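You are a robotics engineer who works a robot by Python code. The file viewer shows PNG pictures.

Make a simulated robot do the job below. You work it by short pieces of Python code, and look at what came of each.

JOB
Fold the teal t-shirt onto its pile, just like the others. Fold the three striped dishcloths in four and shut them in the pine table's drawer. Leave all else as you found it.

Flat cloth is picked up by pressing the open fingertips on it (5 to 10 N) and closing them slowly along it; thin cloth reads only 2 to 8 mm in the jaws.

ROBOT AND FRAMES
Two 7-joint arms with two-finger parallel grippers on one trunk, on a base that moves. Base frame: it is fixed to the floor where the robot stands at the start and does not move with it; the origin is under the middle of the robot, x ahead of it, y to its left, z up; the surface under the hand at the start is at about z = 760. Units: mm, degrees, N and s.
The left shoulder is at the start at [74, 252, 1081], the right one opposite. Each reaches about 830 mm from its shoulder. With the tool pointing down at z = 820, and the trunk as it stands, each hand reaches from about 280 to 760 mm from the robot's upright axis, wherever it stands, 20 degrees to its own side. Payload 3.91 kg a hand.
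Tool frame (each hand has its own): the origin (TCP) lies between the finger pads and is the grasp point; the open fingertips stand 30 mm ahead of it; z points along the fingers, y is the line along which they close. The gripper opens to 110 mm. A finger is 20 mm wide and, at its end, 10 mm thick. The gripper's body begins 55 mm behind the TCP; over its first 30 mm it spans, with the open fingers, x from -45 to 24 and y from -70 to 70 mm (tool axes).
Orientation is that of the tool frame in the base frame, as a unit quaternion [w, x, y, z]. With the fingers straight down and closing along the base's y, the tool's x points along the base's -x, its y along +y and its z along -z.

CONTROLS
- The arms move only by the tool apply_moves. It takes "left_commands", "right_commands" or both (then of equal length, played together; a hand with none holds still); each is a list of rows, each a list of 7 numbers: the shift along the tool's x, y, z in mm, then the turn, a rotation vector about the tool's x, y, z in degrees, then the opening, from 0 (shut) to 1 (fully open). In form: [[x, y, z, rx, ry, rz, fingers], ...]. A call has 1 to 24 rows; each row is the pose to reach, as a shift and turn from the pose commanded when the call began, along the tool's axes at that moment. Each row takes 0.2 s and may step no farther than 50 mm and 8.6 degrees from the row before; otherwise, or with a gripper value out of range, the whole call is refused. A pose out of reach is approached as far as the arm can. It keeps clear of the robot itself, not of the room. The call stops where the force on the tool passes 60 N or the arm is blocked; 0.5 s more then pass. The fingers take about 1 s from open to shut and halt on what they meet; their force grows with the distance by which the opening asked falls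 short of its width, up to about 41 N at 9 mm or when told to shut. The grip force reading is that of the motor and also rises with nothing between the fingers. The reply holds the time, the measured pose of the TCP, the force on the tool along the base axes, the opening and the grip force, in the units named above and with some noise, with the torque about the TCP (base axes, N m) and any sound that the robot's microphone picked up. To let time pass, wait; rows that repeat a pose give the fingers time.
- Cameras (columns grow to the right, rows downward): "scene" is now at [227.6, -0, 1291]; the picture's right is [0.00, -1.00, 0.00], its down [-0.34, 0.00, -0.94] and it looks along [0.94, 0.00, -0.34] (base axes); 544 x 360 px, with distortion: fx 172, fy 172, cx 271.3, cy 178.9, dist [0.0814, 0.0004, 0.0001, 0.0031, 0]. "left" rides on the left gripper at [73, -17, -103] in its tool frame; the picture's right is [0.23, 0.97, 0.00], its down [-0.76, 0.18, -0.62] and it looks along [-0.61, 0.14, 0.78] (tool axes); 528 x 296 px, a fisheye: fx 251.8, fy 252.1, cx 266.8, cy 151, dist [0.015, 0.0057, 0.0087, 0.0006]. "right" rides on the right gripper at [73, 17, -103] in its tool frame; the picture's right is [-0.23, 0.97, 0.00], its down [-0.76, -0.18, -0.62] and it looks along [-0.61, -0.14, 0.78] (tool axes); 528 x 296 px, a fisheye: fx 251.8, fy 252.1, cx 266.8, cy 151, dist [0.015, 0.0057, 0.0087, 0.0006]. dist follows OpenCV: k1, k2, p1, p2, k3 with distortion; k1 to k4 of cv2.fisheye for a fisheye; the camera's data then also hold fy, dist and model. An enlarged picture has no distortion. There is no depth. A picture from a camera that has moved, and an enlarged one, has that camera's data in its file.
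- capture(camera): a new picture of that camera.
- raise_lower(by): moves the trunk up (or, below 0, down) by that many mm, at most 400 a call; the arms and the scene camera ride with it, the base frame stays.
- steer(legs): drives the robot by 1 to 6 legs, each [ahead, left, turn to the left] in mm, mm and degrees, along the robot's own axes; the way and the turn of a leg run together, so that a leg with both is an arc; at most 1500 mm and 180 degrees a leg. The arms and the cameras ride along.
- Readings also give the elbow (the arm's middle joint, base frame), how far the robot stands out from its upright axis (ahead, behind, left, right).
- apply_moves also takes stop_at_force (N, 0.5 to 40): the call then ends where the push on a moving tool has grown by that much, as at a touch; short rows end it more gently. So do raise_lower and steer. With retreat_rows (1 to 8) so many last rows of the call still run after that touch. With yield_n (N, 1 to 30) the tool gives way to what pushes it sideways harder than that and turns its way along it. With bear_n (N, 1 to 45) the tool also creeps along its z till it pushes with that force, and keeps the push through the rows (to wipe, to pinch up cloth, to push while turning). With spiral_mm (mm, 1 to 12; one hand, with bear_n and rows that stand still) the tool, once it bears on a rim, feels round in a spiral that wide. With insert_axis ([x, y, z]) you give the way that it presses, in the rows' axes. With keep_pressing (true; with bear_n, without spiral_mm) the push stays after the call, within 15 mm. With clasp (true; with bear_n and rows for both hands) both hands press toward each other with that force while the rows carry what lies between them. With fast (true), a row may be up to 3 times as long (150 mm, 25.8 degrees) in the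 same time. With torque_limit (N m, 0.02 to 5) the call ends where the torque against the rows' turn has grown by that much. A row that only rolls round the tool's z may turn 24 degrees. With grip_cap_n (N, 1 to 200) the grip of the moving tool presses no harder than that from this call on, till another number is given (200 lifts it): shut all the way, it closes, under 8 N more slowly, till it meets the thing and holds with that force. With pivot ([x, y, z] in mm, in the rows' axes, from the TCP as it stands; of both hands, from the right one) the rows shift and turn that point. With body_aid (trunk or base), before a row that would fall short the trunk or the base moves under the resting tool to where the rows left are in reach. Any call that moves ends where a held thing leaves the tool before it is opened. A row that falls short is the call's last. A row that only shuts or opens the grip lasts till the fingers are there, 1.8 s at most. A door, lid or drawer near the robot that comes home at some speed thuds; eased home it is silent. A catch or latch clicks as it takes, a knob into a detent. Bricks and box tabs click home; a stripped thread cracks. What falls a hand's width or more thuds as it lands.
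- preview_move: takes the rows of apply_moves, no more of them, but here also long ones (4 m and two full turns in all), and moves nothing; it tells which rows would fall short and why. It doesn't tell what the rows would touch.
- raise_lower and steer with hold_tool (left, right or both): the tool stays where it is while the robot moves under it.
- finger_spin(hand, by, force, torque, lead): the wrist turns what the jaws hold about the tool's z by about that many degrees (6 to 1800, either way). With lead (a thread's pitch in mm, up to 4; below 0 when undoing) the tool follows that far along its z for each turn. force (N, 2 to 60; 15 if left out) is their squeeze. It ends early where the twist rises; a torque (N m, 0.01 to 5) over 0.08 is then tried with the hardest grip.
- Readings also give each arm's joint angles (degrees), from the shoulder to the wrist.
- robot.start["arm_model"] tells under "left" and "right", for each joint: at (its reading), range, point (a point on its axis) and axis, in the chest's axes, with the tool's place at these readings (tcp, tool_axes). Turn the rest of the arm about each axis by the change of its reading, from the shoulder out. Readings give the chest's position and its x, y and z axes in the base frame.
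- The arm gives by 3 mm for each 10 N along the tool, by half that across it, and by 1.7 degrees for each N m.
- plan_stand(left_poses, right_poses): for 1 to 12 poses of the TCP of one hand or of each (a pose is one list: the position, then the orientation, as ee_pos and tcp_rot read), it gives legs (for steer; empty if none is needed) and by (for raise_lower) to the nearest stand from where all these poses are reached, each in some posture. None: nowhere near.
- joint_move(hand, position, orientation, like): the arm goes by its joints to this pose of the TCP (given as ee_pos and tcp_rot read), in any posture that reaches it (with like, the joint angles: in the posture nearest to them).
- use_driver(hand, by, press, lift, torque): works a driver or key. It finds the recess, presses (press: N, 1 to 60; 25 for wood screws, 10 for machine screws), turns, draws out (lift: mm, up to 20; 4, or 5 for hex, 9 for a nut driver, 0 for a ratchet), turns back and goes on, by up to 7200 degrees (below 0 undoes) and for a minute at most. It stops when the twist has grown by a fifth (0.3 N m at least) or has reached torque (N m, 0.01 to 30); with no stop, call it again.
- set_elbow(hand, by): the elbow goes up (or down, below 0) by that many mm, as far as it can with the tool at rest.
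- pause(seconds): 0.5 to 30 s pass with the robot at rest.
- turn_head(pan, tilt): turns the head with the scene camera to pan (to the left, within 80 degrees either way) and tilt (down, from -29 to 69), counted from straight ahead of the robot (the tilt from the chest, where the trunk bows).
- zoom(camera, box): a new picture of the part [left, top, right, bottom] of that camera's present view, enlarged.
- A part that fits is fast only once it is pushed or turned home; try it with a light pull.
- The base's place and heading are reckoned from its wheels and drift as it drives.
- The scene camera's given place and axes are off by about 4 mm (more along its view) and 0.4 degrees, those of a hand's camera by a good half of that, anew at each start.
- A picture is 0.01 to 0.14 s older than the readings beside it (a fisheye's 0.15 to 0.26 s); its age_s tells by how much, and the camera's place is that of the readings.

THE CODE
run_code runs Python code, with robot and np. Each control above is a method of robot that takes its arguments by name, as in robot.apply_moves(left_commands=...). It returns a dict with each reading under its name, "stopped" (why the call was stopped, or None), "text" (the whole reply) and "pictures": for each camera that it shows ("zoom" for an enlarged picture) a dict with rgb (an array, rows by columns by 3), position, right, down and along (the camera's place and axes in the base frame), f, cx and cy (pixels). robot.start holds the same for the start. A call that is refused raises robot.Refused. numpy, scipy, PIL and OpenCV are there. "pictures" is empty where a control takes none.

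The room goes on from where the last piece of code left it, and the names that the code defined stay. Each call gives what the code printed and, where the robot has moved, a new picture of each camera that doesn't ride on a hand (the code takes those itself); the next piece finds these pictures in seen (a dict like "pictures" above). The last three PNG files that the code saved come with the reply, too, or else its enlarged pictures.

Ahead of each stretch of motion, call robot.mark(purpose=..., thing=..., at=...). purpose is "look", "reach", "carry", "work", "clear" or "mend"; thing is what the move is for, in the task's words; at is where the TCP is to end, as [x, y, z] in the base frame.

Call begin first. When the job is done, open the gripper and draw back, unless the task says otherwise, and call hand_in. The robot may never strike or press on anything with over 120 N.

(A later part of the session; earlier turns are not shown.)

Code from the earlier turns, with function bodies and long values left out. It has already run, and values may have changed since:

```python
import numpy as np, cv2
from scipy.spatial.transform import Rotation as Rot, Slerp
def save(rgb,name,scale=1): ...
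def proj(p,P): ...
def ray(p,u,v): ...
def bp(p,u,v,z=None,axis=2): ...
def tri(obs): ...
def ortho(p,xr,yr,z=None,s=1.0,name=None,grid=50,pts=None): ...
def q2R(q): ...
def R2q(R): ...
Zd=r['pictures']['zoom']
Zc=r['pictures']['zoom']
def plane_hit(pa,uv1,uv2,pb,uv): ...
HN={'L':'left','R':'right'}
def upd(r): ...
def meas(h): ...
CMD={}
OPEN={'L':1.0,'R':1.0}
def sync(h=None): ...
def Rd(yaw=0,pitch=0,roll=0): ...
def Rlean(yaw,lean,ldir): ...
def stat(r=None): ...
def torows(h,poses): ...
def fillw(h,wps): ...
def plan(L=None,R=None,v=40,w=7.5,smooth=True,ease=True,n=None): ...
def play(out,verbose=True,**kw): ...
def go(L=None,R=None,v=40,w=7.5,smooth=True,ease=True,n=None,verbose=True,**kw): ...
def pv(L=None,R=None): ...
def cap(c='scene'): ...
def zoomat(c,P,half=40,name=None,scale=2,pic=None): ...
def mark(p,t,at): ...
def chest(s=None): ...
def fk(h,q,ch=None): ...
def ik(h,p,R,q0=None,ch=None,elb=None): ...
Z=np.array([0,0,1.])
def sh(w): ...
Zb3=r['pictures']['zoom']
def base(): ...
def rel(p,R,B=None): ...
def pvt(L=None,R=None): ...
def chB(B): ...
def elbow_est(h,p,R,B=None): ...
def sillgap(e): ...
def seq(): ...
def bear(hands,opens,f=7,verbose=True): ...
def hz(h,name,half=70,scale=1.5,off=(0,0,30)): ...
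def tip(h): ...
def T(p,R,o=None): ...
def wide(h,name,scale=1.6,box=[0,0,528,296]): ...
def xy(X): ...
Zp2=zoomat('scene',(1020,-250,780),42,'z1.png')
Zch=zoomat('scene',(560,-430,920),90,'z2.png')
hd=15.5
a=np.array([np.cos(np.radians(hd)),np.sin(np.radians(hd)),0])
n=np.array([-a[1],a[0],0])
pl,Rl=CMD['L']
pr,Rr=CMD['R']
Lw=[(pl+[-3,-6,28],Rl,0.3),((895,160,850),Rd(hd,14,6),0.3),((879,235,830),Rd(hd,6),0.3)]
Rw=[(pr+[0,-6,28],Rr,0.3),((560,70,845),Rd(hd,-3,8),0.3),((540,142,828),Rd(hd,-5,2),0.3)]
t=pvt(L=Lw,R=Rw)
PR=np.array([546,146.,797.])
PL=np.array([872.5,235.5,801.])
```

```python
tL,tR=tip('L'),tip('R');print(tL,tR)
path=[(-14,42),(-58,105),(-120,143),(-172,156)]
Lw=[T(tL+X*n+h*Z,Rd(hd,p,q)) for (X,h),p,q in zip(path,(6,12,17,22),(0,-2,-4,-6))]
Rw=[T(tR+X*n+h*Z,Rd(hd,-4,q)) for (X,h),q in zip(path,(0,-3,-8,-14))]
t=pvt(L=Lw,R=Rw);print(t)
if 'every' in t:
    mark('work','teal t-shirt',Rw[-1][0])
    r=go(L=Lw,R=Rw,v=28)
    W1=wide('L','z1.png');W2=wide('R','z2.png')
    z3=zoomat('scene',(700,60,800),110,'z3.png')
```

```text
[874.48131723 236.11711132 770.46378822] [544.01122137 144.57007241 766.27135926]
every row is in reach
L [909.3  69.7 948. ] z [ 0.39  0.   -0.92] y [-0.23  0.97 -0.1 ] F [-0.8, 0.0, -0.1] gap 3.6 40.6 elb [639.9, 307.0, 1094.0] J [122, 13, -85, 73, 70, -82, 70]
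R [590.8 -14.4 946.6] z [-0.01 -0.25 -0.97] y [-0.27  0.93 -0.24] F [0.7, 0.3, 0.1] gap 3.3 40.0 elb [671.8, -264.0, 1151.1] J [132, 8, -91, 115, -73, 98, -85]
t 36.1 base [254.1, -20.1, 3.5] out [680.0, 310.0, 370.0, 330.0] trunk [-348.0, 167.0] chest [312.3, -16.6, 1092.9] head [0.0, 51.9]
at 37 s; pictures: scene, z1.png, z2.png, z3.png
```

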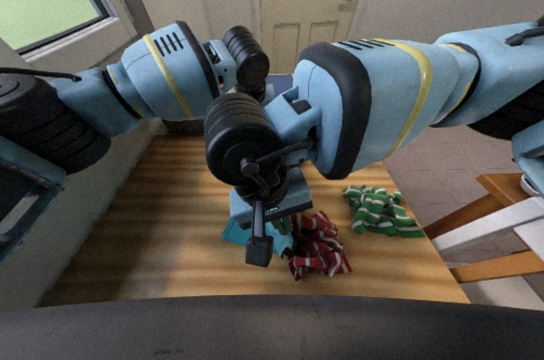

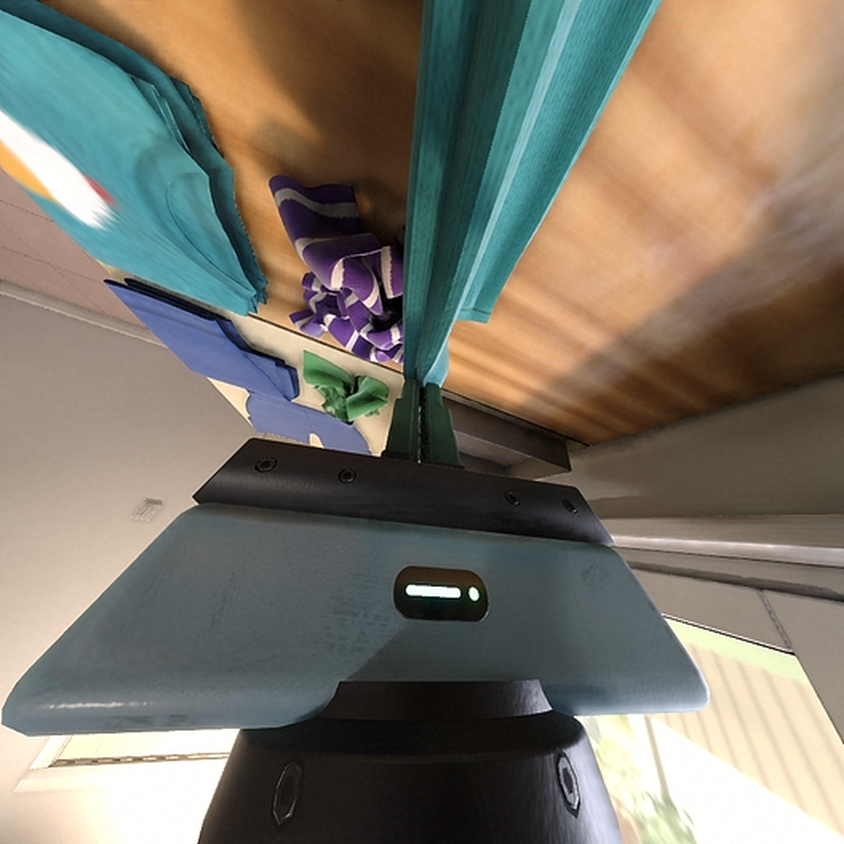

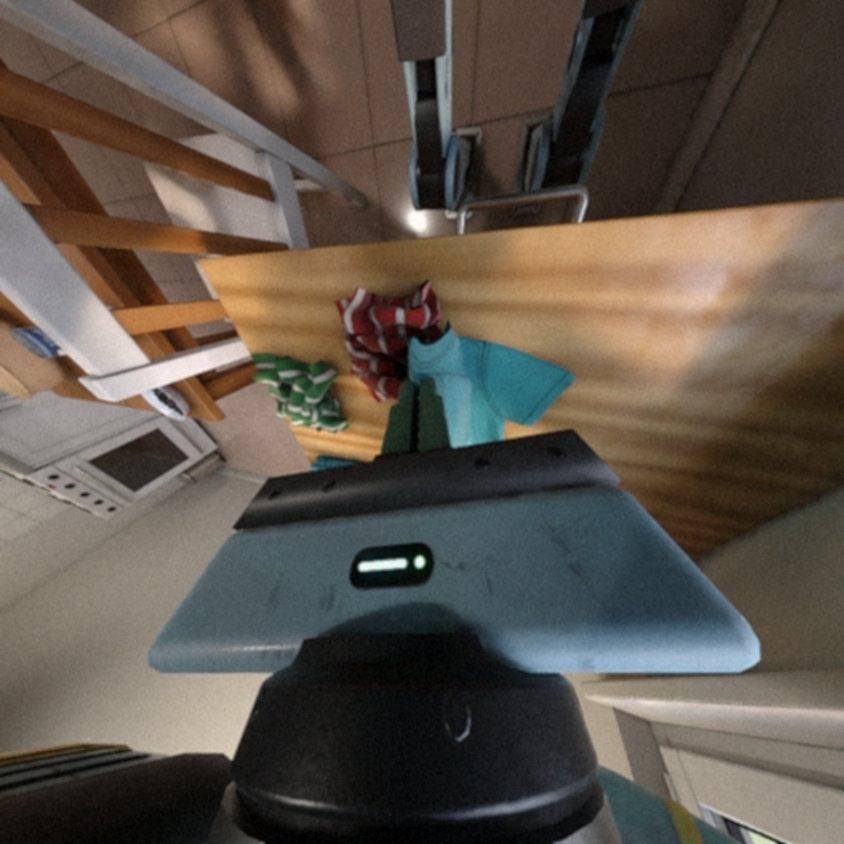

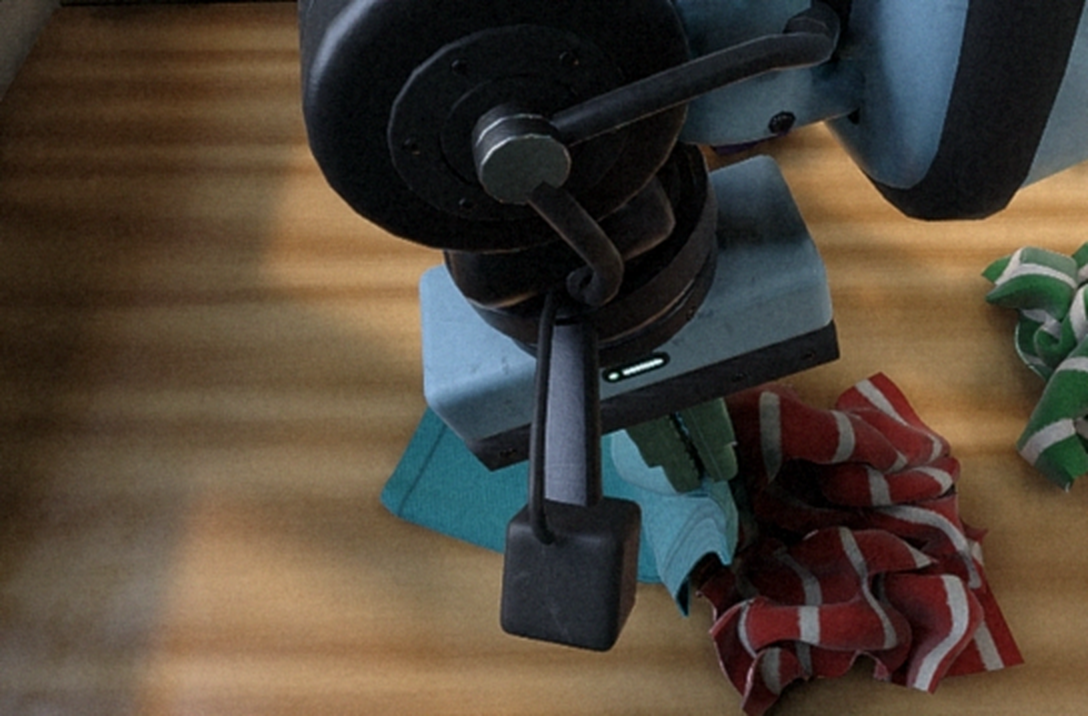

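```python
z2=zoomat('right',(650,40,800),60,'z2.png')
ortho(z2,(500,800),(-80,220),z=763,s=3,name='o.png')
print(tip('R'),tip('L'))
```

```text
[589.97622206 -21.17436555 922.27135926] [920.44631792  70.37267336 926.46378822]
at 37 s; pictures: z2.png, o.png
```

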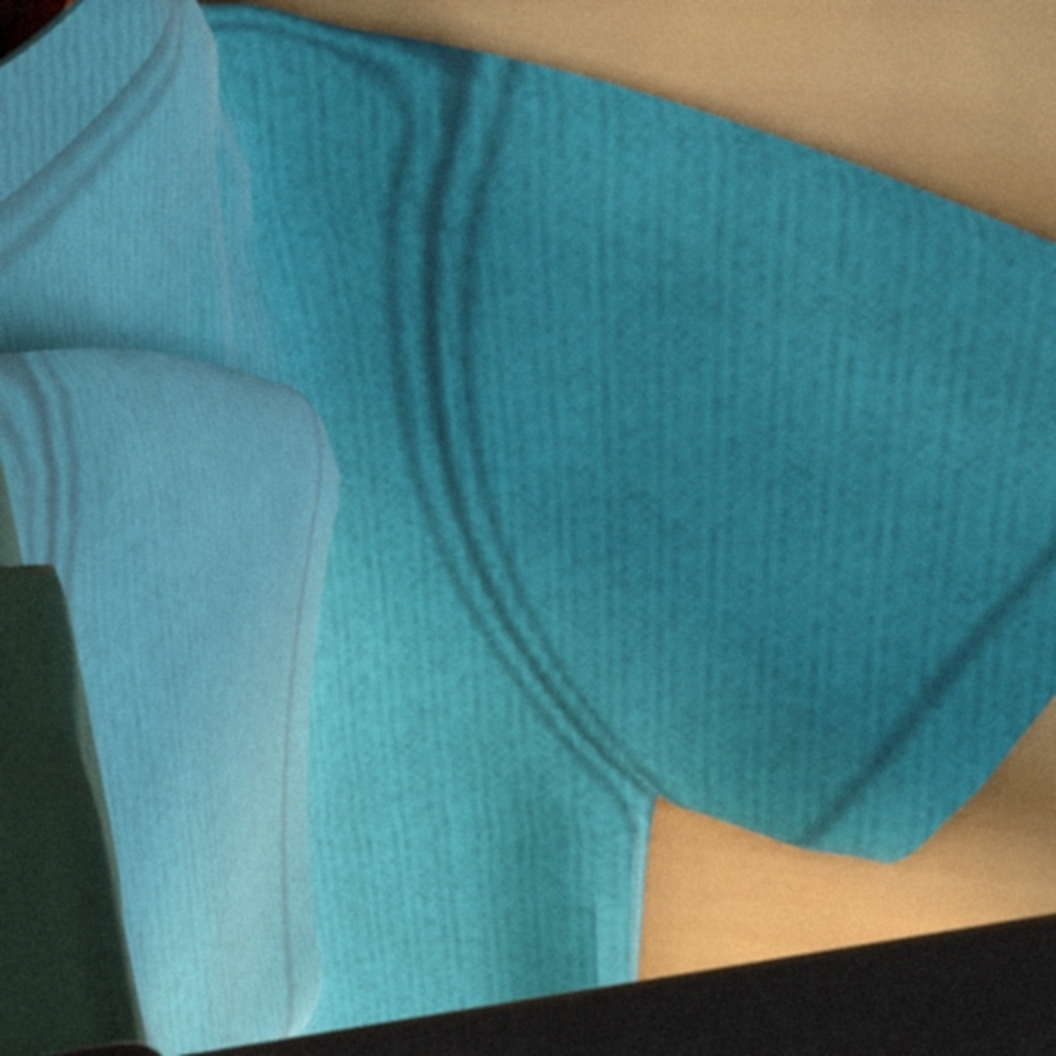

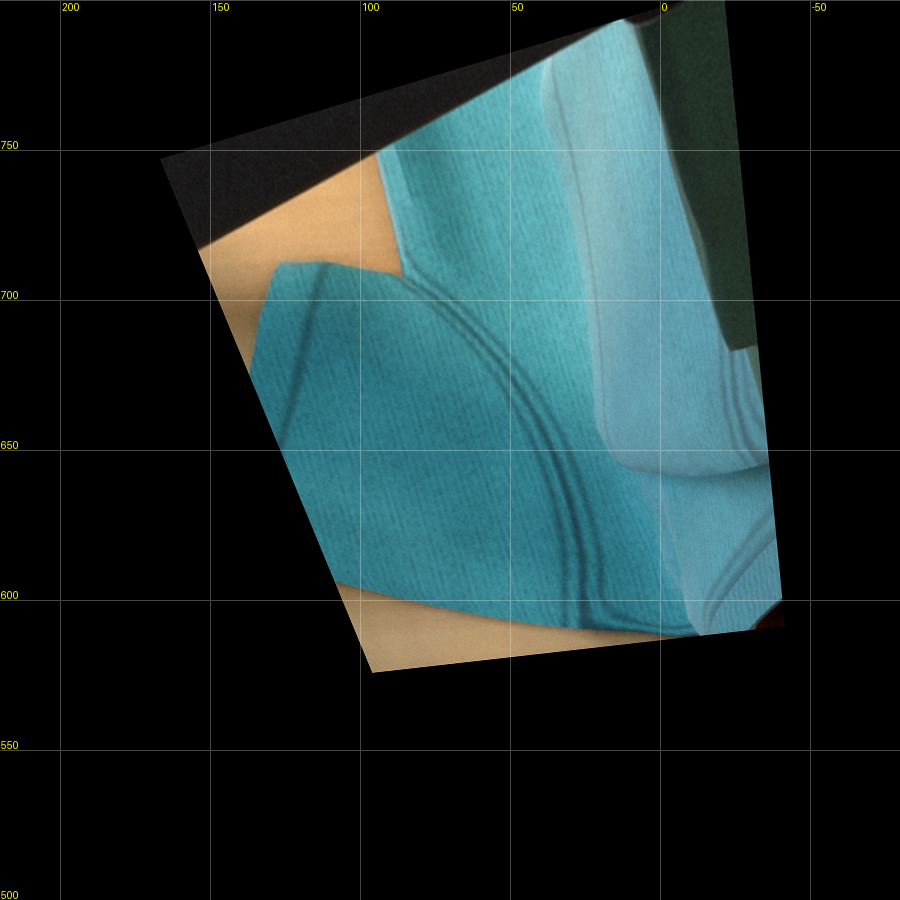

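```python
pR=[(-160,139),(-120,118),(-78,72),(-40,37),(0,10)];pL=[(-158,122),(-122,80),(-85,50),(-42,25),(0,10)]
Lw=[T(tL+X*n+h*Z-u*a,Rd(hd,p,q)) for (X,h),p,q,u in zip(pL,(20,15,10,5,0),(-7,-8,-9,-9,-9),(0,2,1,0,0))]
Rw=[T(tR+X*n+h*Z,Rd(hd,-4,q)) for (X,h),q in zip(pR,(-15,-15,-14,-12,-7))]
t=pvt(L=Lw,R=Rw);print(t,[round(sillgap(elbow_est('L',p,R)[0])) for p,R,o in Lw])
if 'every' in t:
    mark('work','teal t-shirt',Rw[-1][0])
    r=go(L=Lw,R=Rw,v=20)
    W1=wide('L','z1.png');W2=wide('R','z2.png')
```

```text
every row is in reach [178, 143, 117, 95, 81]
L [873.2 240.9 803.8] z [ 0.04 -0.15 -0.99] y [-0.26  0.95 -0.15] F [-0.2, -0.5, 1.1] gap 3.6 41.0 elb [592.0, 410.0, 1021.0] J [108, 33, -84, 69, 86, -78, 47]
R [545.5 148.  800.2] z [-0.04 -0.14 -0.99] y [-0.27  0.96 -0.12] F [0.4, -0.1, 0.4] gap 3.3 39.4 elb [637.2, -122.1, 1012.0] J [108, -17, -97, 89, -97, 93, -84]
t 40.0 base [254.1, -20.1, 3.5] out [680.0, 310.0, 480.0, 320.0] trunk [-348.0, 167.0] chest [311.9, -16.9, 1093.6] head [0.0, 51.9]
at 40 s; pictures: scene, z1.png, z2.png
```

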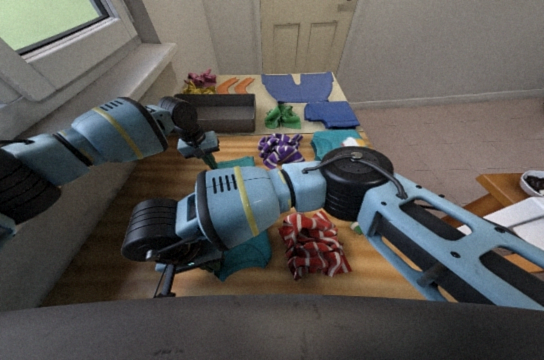

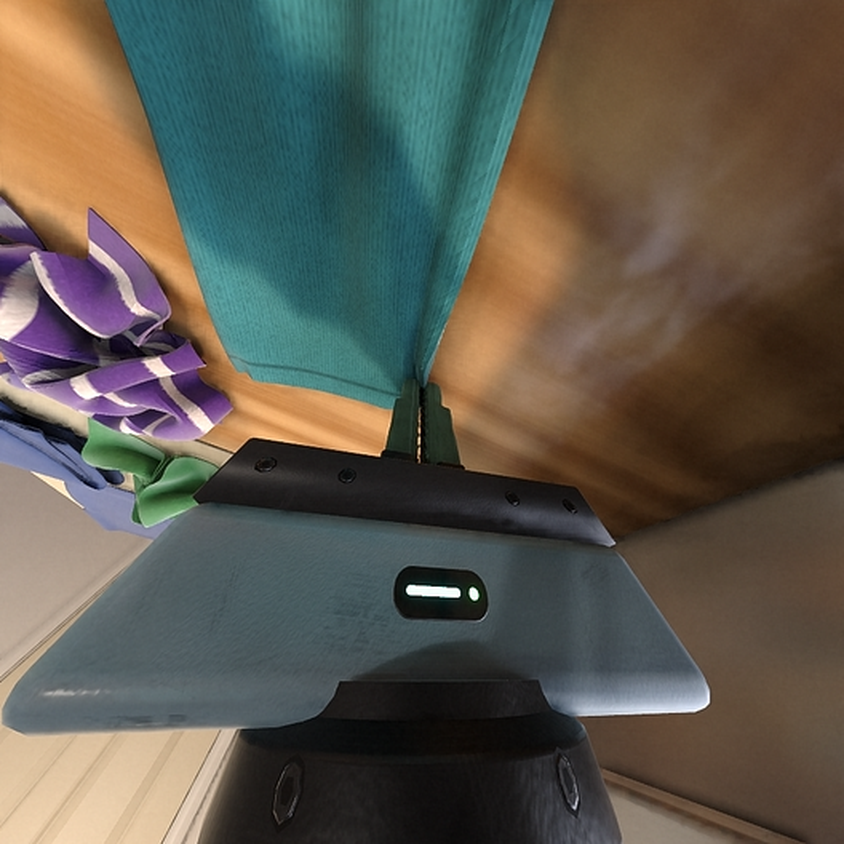

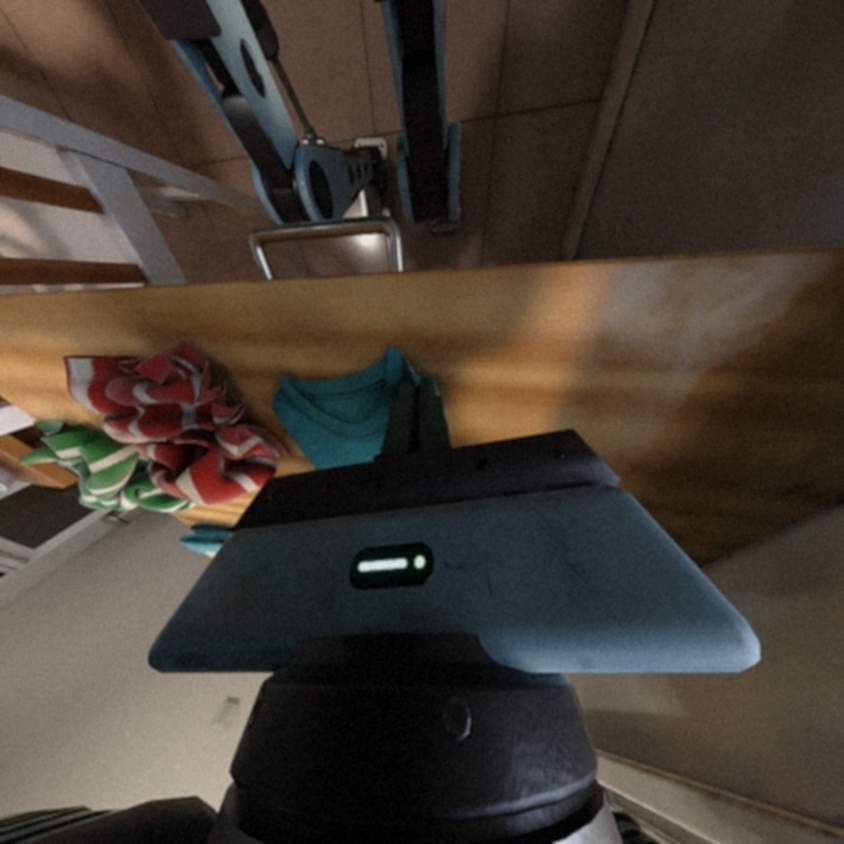

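```python
def torel(P):
    b,hd_=base();return Rot.from_euler('z',-hd_,degrees=True).apply(np.asarray(P)-b)
def hit_rel_y(p,u,v,yr):
    o,d=ray(p,u,v);o2=torel(o);d2=torel(o+d)-o2;return o2+d2*(yr-o2[1])/d2[1]
for yr in (-85,-100):
    print(yr,[hit_rel_y(W2,u/1.6,v/1.6,yr).round().tolist() for u,v in ((305,218),(296,185),(255,110),(222,60),(205,40),(170,0),(320,186))])
Wleg=W2
zz=robot.zoom(camera='right',box=[100,0,330,200])['pictures']['zoom']
pl,Rl=CMD['L'];pr,Rr=CMD['R']
mark('clear','teal t-shirt',pr+[0,4,30])
r=play({'L':[(pl+2*Z,Rl,0.15),(pl+4*Z,Rl,0.3),(pl+8*Z,Rl,0.3)],'R':[(pr+2*Z,Rr,0.15),(pr+4*Z,Rr,0.3),(pr+8*Z,Rr,0.3)]},verbose=False)
Lw=[(pl+[0,3,45],Rl,0.3),((850,200,900),Rd(-20,0),0.35)]
Rw=[(pr+[0,2,45],Rr,0.3),((700,-130,900),Rd(-30,0,10),0.35)]
t=pvt(L=Lw,R=Rw);print(t,[elbow_est('L',p,R)[0].round() for p,R,o in Lw],[elbow_est('R',p,R)[0].round() for p,R,o in Rw])
if 'every' in t:
    mark('reach','teal t-shirt',Rw[-1][0])
    r=go(L=Lw,R=Rw,v=40)
    Zs3=zoomat('scene',(720,110,760),100,'z3.png')
    ortho(Zs3,(480,1000),(-80,320),z=770,s=2,name='o.png')
```

```text
-85 [[148.0, -85.0, 478.0], [113.0, -85.0, 479.0], [65.0, -85.0, 526.0], [48.0, -85.0, 557.0], [45.0, -85.0, 572.0], [41.0, -85.0, 598.0], [95.0, -85.0, 402.0]]
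-100 [[143.0, -100.0, 452.0], [106.0, -100.0, 454.0], [56.0, -100.0, 503.0], [37.0, -100.0, 536.0], [34.0, -100.0, 552.0], [29.0, -100.0, 579.0], [87.0, -100.0, 372.0]]
every row is in reach [array([ 595.,  415., 1060.]), array([ 610.,  391., 1087.])] [array([ 642., -117., 1058.]), array([ 618., -459., 1085.])]
L [849.9 200.2 896.8] z [-0.    0.01 -1.  ] y [0.34 0.94 0.01] F [0.3, 0.2, 0.4] gap 38.7 0.0 elb [608.7, 390.9, 1070.0] J [117, 29, -84, 77, 86, -93, 24]
R [ 700.4 -130.3  897.5] z [ 0.08  0.15 -0.98] y [0.49 0.85 0.17] F [-0.5, 0.3, -0.3] gap 38.4 0.1 elb [615.9, -457.1, 1040.9] J [110, 43, -77, 123, -97, 89, -67]
t 44.4 base [254.1, -20.1, 3.5] out [660.0, 310.0, 460.0, 530.0] trunk [-348.0, 167.0] chest [312.0, -16.8, 1094.0] head [0.0, 51.9]
at 44 s; pictures: scene, z3.png, o.png
```

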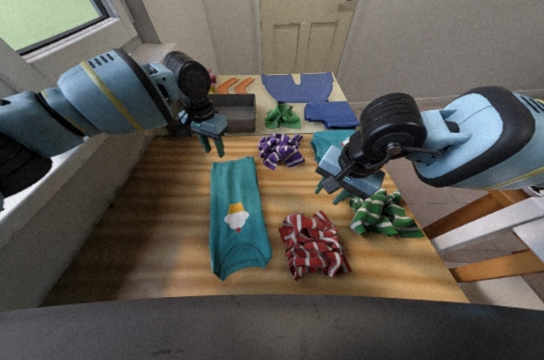

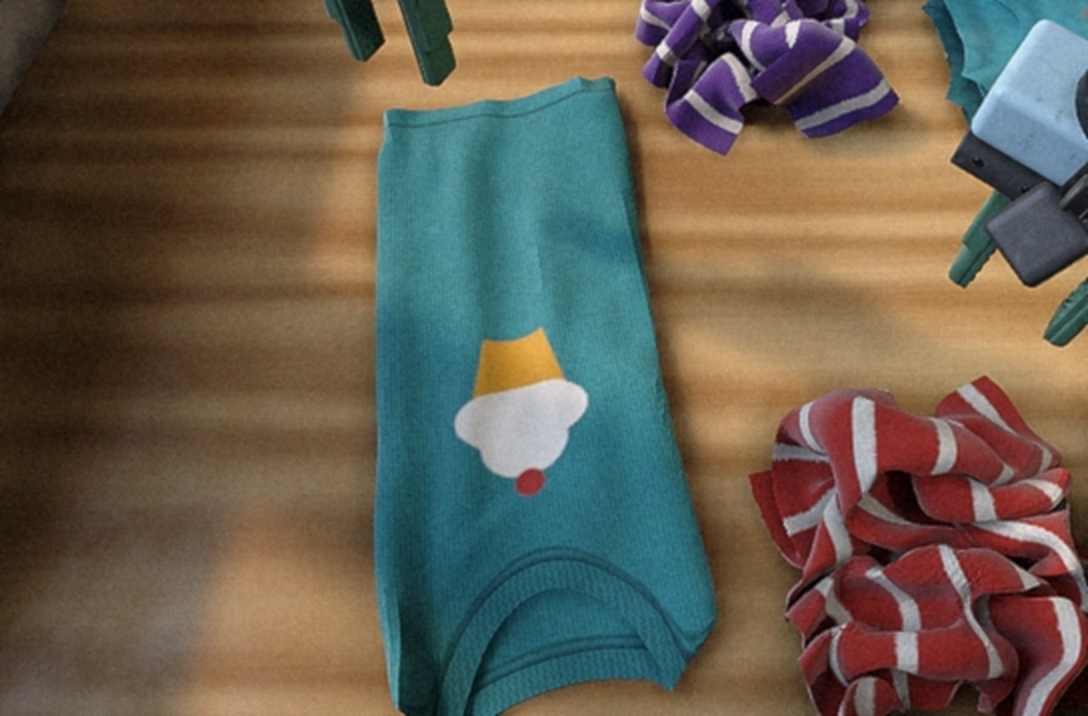

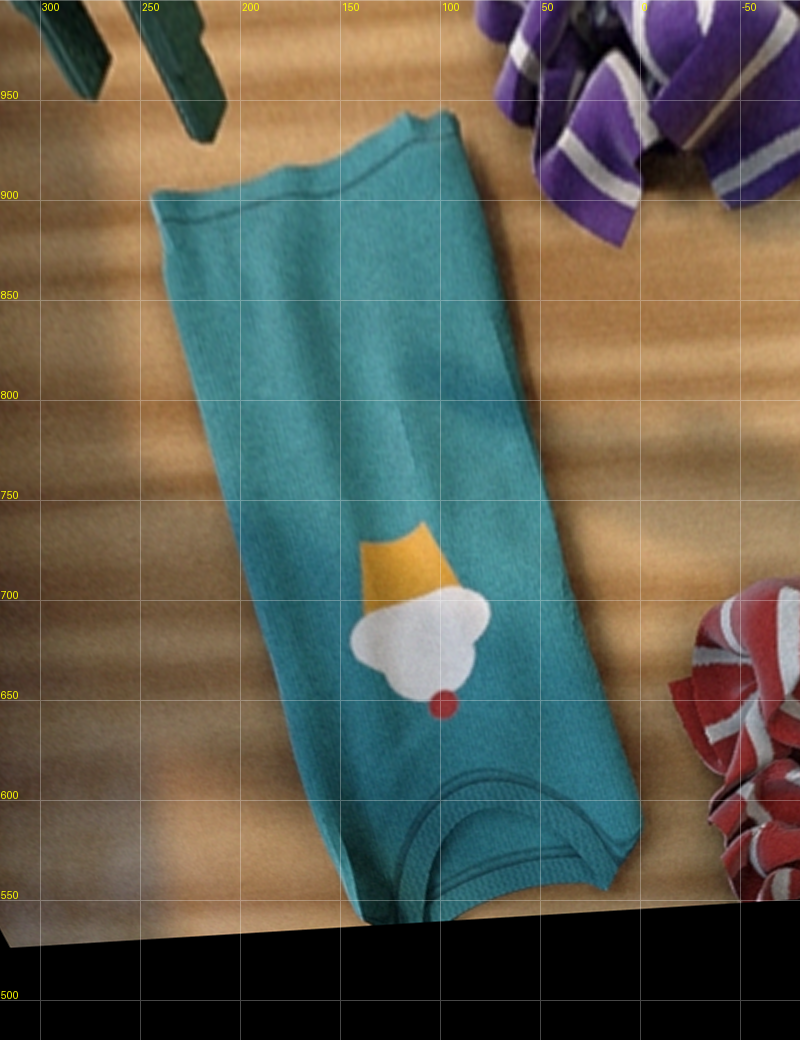

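```python
Wa=wide('R','z1.png',2,box=[0,0,264,280])
Wb=wide('R','z2.png',2,box=[264,0,528,280])
Zch2=zoomat('scene',(560,-430,900),90,'z3.png',1.6)
```

```text
at 44 s; pictures: z1.png, z2.png, z3.png
```

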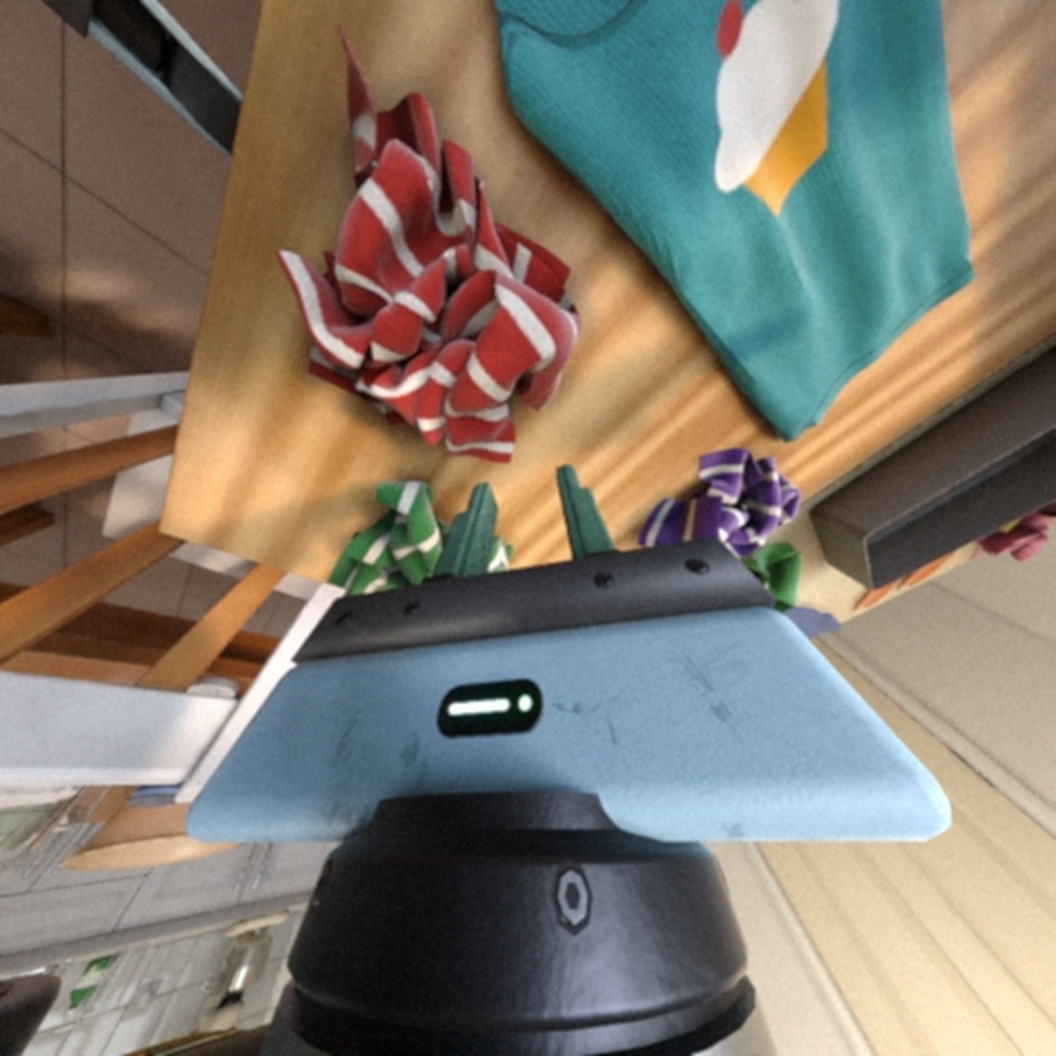

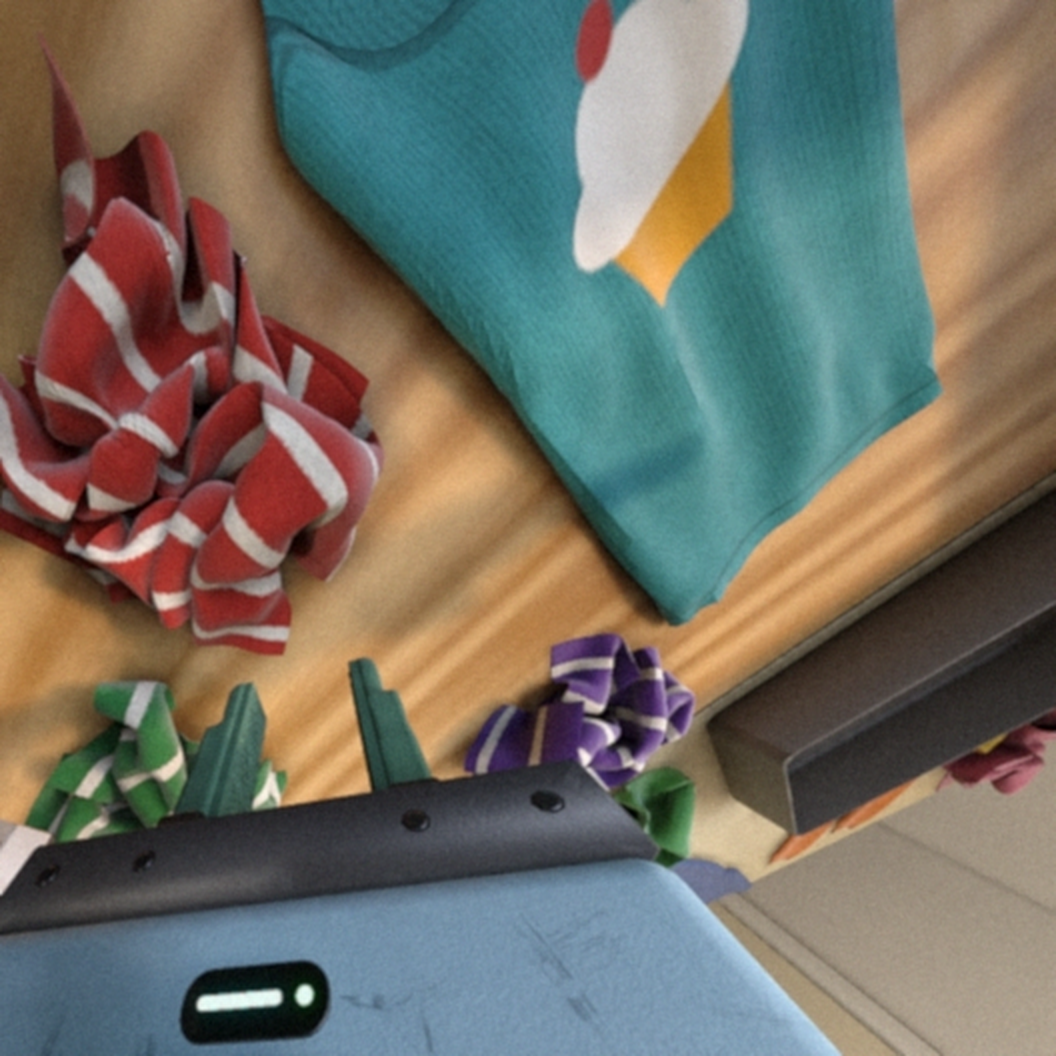

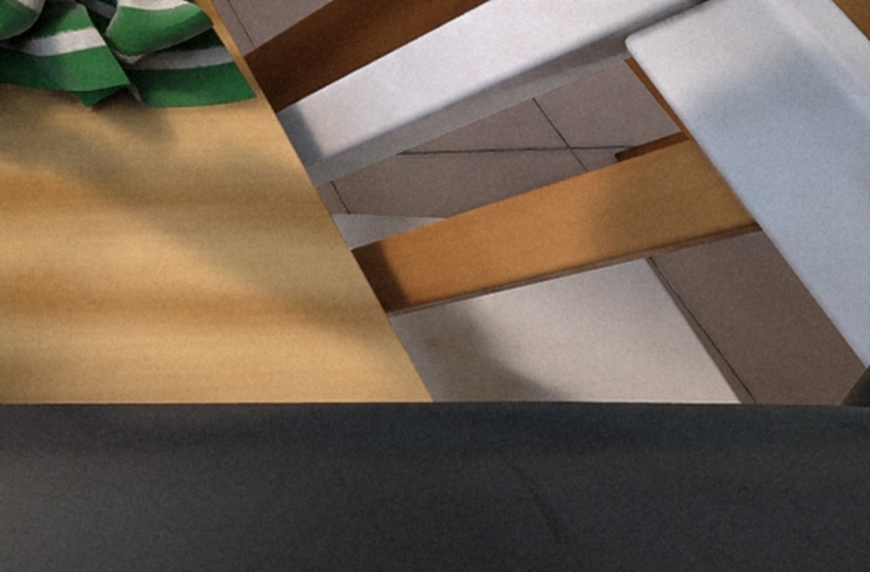

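```python
print('rail low',tri([(Zch2,627/1.6,40/1.6),(Wa,238/2,702/2)]))
print('rail top',tri([(Wa,180/2,785/2),(Zc,232/2,657/2)]),tri([(Wa,180/2,800/2),(Zc,218/2,665/2)]))
print('rail line near',plane_hit(Zch2,(627/1.6,42/1.6),(868/1.6,368/1.6),Wa,(0,672/2)).round(), plane_hit(Zch2,(627/1.6,42/1.6),(868/1.6,368/1.6),Zc,(0,440/2)).round())
print('rail top near',plane_hit(Zc,(228/2,657/2),(0,548/2),Wa,(0,788/2)).round())
for uv in ((218,38),(165,38)):
    X,e=tri([(Wa,83/2,37/2),(Wleg,uv[0]/1.6,uv[1]/1.6)]);print('hip',torel(X).round(),e)
```

```text
rail low (array([ 664.26262223, -502.10048823,  855.32493177]), [2.9, 2.9])
rail top (array([ 660.01080471, -486.38875261,  919.0377424 ]), [1.3, 1.3]) (array([ 667.61807141, -512.22935633,  922.63233164]), [1.5, 1.5])
rail line near [ 519. -515.  847.] [ 413. -514.  848.]
rail top near [ 575. -511.  912.]
hip [ -24. -152.  466.] [10.3, 10.3]
hip [  27. -147.  548.] [0.4, 0.4]
at 44 s; pictures: none, as the robot has not moved
```

```python
M=np.array([731,123.5,772.]);hs=49
def pair(Mid,h,ll,lr,roll=0,o=None,hs=hs):
    nn=np.array([-np.sin(np.radians(h)),np.cos(np.radians(h)),0])
    return T(Mid+hs*nn,Rlean(h-90,ll,h+90) if roll==0 else Rot.from_rotvec(nn*np.radians(roll))*Rlean(h-90,ll,h+90),o),T(Mid-hs*nn,Rlean(h-90,lr,h+90) if roll==0 else Rot.from_rotvec(nn*np.radians(roll))*Rlean(h-90,lr,h+90),o)
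B2=(335,-205,-25)
F=np.array([1017,-328,812.]);hp=99.5-180;ap=np.array([np.cos(np.radians(hp)),np.sin(np.radians(hp)),0])
for ll,lr in ((8,40),(0,35),(5,45)):
    s1=[pair(M+45*Z,hd,ll,lr,0,0.36),pair(M,hd,ll,lr,0,0),pair(M+245*Z,hd,ll,lr)]
    print(ll,lr,pvt(L=[x[0] for x in s1],R=[x[1] for x in s1]))
    print([(elbow_est('L',*x[0][:2])[0].round().tolist(),round(sillgap(elbow_est('L',*x[0][:2])[0])),elbow_est('R',*x[1][:2])[0].round().tolist()) for x in s1])
print(pair(M,hd,8,40,10)[0][1].apply([0,0,1]))
```

```text
8 40 every row is in reach
[([593.0, 417.0, 1055.0], 96, [666.0, -339.0, 1030.0]), ([591.0, 414.0, 1031.0], 74, [663.0, -333.0, 1006.0]), ([588.0, 408.0, 1164.0], 205, [666.0, -339.0, 1137.0])]
0 35 every row is in reach
[([575.0, 442.0, 1056.0], 94, [670.0, -328.0, 1036.0]), ([574.0, 438.0, 1032.0], 70, [666.0, -323.0, 1012.0]), ([571.0, 432.0, 1166.0], 204, [668.0, -326.0, 1143.0])]
5 45 every row is in reach
[([586.0, 427.0, 1056.0], 95, [663.0, -348.0, 1023.0]), ([585.0, 423.0, 1031.0], 72, [659.0, -342.0, 999.0]), ([582.0, 417.0, 1165.0], 204, [665.0, -351.0, 1130.0])]
[-0.2028966   0.0881576  -0.97522367]
at 44 s; pictures: scene
```

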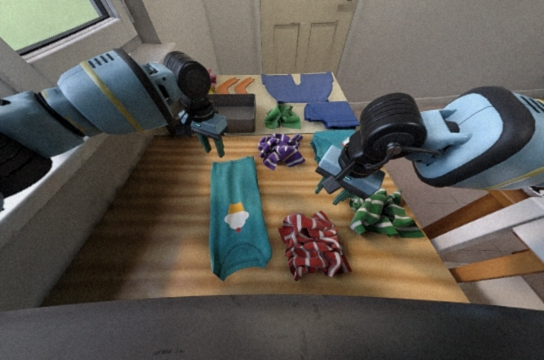

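```python
def relw(w,B): p,R=rel(w[0],w[1],B);return (p,R,w[2])
B1=(262,-62,1)
for ll,lr,l2,r2,B2 in ((12,42,16,45,(335,-205,-25)),(12,42,20,48,(330,-190,-22))):
    s1=[pair(M+45*Z,hd,ll,lr,0,0.36),pair(M,hd,ll,lr,0,0),pair(M+245*Z,hd,ll,lr)]
    s2=[pair(F-195*ap+230*Z,hp,l2,r2),pair(F-100*ap+100*Z,hp,l2,r2),pair(F,hp,l2,r2),pair(F+50*Z,hp,l2,r2,0,0.4)]
    Lw=[relw(x[0],B1) for x in s1]+[relw(x[0],B2) for x in s2];Rw=[relw(x[1],B1) for x in s1]+[relw(x[1],B2) for x in s2]
    print(pvt(L=Lw,R=Rw))
    print([round(sillgap(elbow_est('L',*x[0][:2],B1)[0])) for x in s1],[(round(elbow_est('L',*x[0][:2],B2)[1]),elbow_est('R',*x[1][:2],B2)[0].round().tolist()) for x in s2])
```

```text
right: row 4, 5 (row 4: the arm would meet the robot's body; short by 45.0 mm and 17.0 degrees
[100, 80, 207] [(510, [623.0, -424.0, 1142.0]), (531, [627.0, -515.0, 1074.0]), (595, [605.0, -576.0, 1021.0]), (592, [607.0, -583.0, 1048.0])]
right: row 4, 5 (row 4: the arm would meet the robot's body; short by 17.0 mm and 8.0 degrees
[100, 80, 207] [(517, [634.0, -438.0, 1138.0]), (543, [631.0, -525.0, 1070.0]), (611, [605.0, -584.0, 1017.0]), (608, [607.0, -590.0, 1043.0])]
at 44 s; pictures: scene
```

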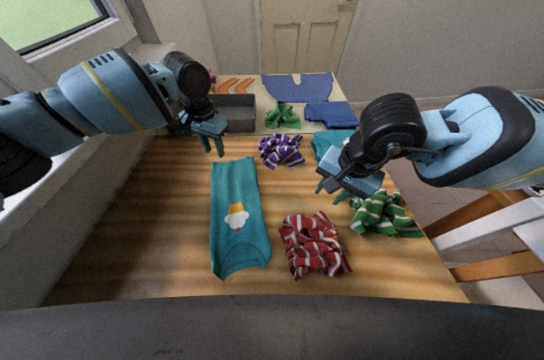

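```python
ll,lr,l2,r2,B2=12,42,20,48,(350,-230,-14)
s1=[pair(M+45*Z,hd,ll,lr,0,0.36),pair(M,hd,ll,lr,0,0),pair(M+245*Z,hd,ll,lr)]
s2=[pair(F-195*ap+230*Z,hp,l2,r2),pair(F-100*ap+100*Z,hp,l2,r2),pair(F,hp,l2,r2),pair(F+50*Z,hp,l2,r2,0,0.4)]
Lw=[relw(x[0],B1) for x in s1]+[relw(x[0],B2) for x in s2];Rw=[relw(x[1],B1) for x in s1]+[relw(x[1],B2) for x in s2]
t=pvt(L=Lw,R=Rw);print(t)
print([(round(elbow_est('L',*x[0][:2],B2)[1]),elbow_est('R',*x[1][:2],B2)[0].round().tolist()) for x in s2])
if 'every' in t:
    mark('reach','teal t-shirt',s1[0][1][0])
    r=upd(robot.steer(legs=[[6,-45,-2.5]],hold_tool='both'));sync()
    w=pair(M+50*Z,hd,ll,lr,0,0.36)
    r=go(L=[w[0]],R=[w[1]])
    CL=cap('left');CR=cap('right')
    ortho(CL,(600,880),(0,280),z=772,s=3,name='o.png',pts=[M+hs*n,M-hs*n]);ortho(CR,(600,880),(0,280),z=772,s=3,name='o2.png',pts=[M+hs*n,M-hs*n])
```

```text
every row is in reach
[(521, [690.0, -461.0, 1139.0]), (544, [690.0, -553.0, 1070.0]), (609, [661.0, -625.0, 1016.0]), (605, [664.0, -630.0, 1042.0])]
L [719.6 165.  848.7] z [-0.06  0.21 -0.98] y [0.96 0.26 0.  ] F [0.1, 0.3, -0.3] gap 38.7 0.1 elb [590.0, 400.0, 1055.8] J [115, 43, -91, 112, 82, -98, -6]
R [749.2  59.  841.4] z [-0.17  0.64 -0.75] y [0.96 0.26 0.  ] F [-0.7, -0.5, -1.0] gap 38.4 0.1 elb [645.3, -337.1, 944.9] J [94, 9, -71, 83, -91, 66, -40]
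t 48.5 base [261.5, -63.3, 0.9] out [580.0, 310.0, 520.0, 350.0] trunk [-347.0, 167.0] chest [320.2, -63.9, 1093.9] head [0.0, 51.9]
at 48 s; pictures: scene, o.png, o2.png
```

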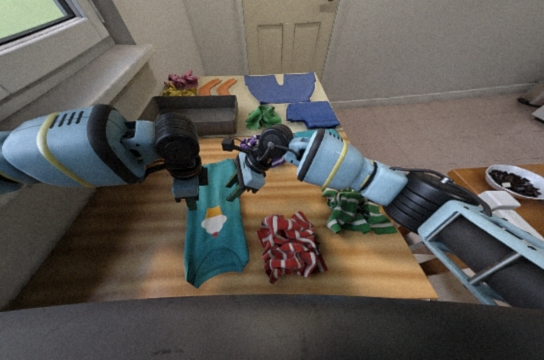

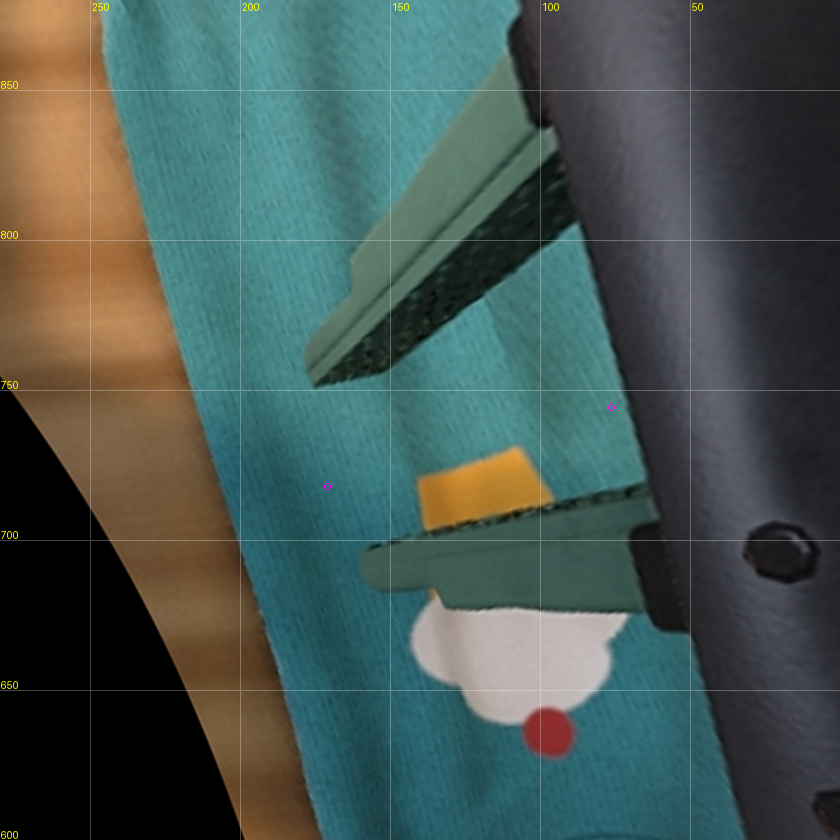

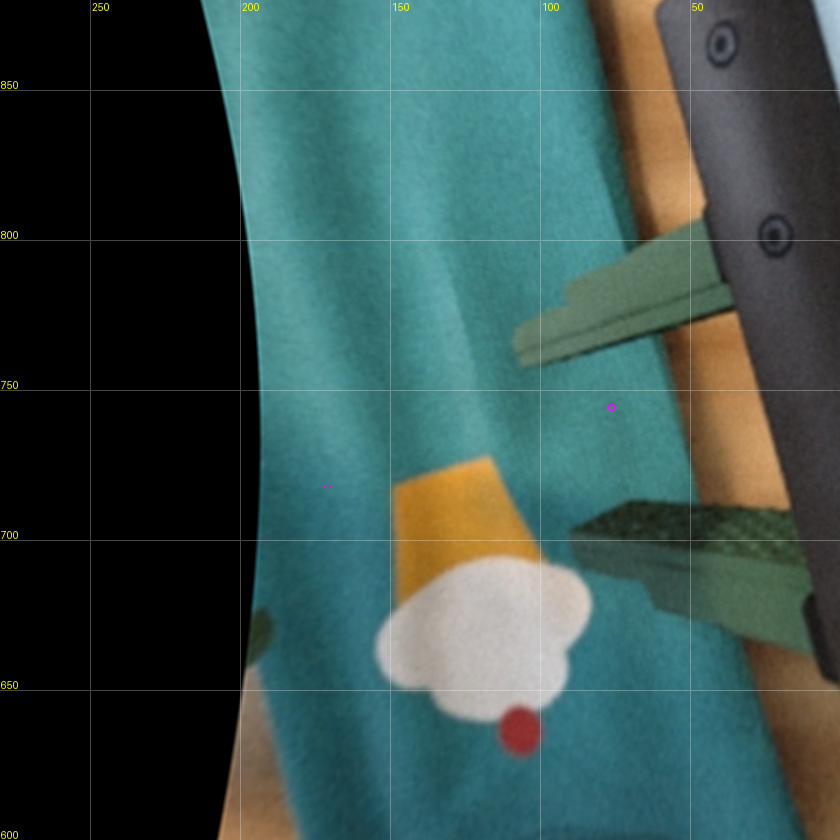

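```python
RL_,RR_=CMD['L'][1],CMD['R'][1]
wl=T([708,170,780],RL_,0.36);wr=T([731,85,779],RR_,0.36)
mark('reach','teal t-shirt',wr[0])
r=go(L=[wl],R=[wr],v=25)
def bear(hands,opens,f=7,verbose=True,**kw):
    args={HN[h]+'_commands':[[0,0,0,0,0,0,float(o)] for o in (opens[h] if isinstance(opens,dict) else opens)] for h in hands}
    r=upd(robot.apply_moves(**args,bear_n=f,**kw))
    for h in hands: sync(h);OPEN[h]=args[HN[h]+'_commands'][-1][-1]
    if verbose: stat(r)
    return r
mark('work','teal t-shirt',wr[0]-5*Z)
r=bear('LR',[0.36]*5+[0.3,0.24,0.18,0.12,0.06,0,0],8,insert_axis=[-np.sin(np.radians(28)),0,np.cos(np.radians(28))])
print(tip('L'),tip('R'))
hz('L','z1.png');hz('R','z2.png');zoomat('scene',(720,110,760),100,'z3.png')
```

```text
L [709.3 164.  806.3] z [-0.06  0.21 -0.98] y [0.96 0.27 0.  ] F [0.1, 0.4, 0.3] gap 38.7 0.1 elb [587.0, 400.2, 1034.0] J [110, 43, -93, 113, 77, -95, -4]
R [735.8  66.7 799. ] z [-0.17  0.64 -0.74] y [0.96 0.27 0.  ] F [-0.9, -0.7, -0.9] gap 38.4 0.0 elb [634.9, -333.1, 924.1] J [90, 8, -73, 82, -94, 62, -41]
t 49.6 base [261.5, -63.3, 0.9] out [560.0, 310.0, 520.0, 350.0] trunk [-347.0, 167.0] chest [320.1, -63.9, 1093.9] head [0.0, 51.9]
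L [709.8 160.6 799.4] z [-0.05  0.2  -0.98] y [0.97 0.26 0.  ] F [-0.3, 0.5, 8.4] gap 8.1 6.6 elb [587.1, 398.0, 1030.0] J [109, 43, -93, 112, 76, -94, -5]
R [735.4  69.6 793.9] z [-0.17  0.65 -0.74] y [0.96 0.26 0.  ] F [-1.6, -1.9, 8.0] gap 2.7 32.8 elb [632.9, -329.9, 921.2] J [90, 8, -74, 81, -94, 62, -42]
t 58.0 base [261.5, -63.3, 0.9] out [560.0, 310.0, 520.0, 340.0] trunk [-347.0, 167.0] chest [319.1, -64.2, 1094.0] head [0.0, 51.9]
[708.4313796  165.97443088 772.97572383] [730.69005998  87.12057706 773.90385426]
at 58 s; pictures: scene, z1.png, z2.png, z3.png
```

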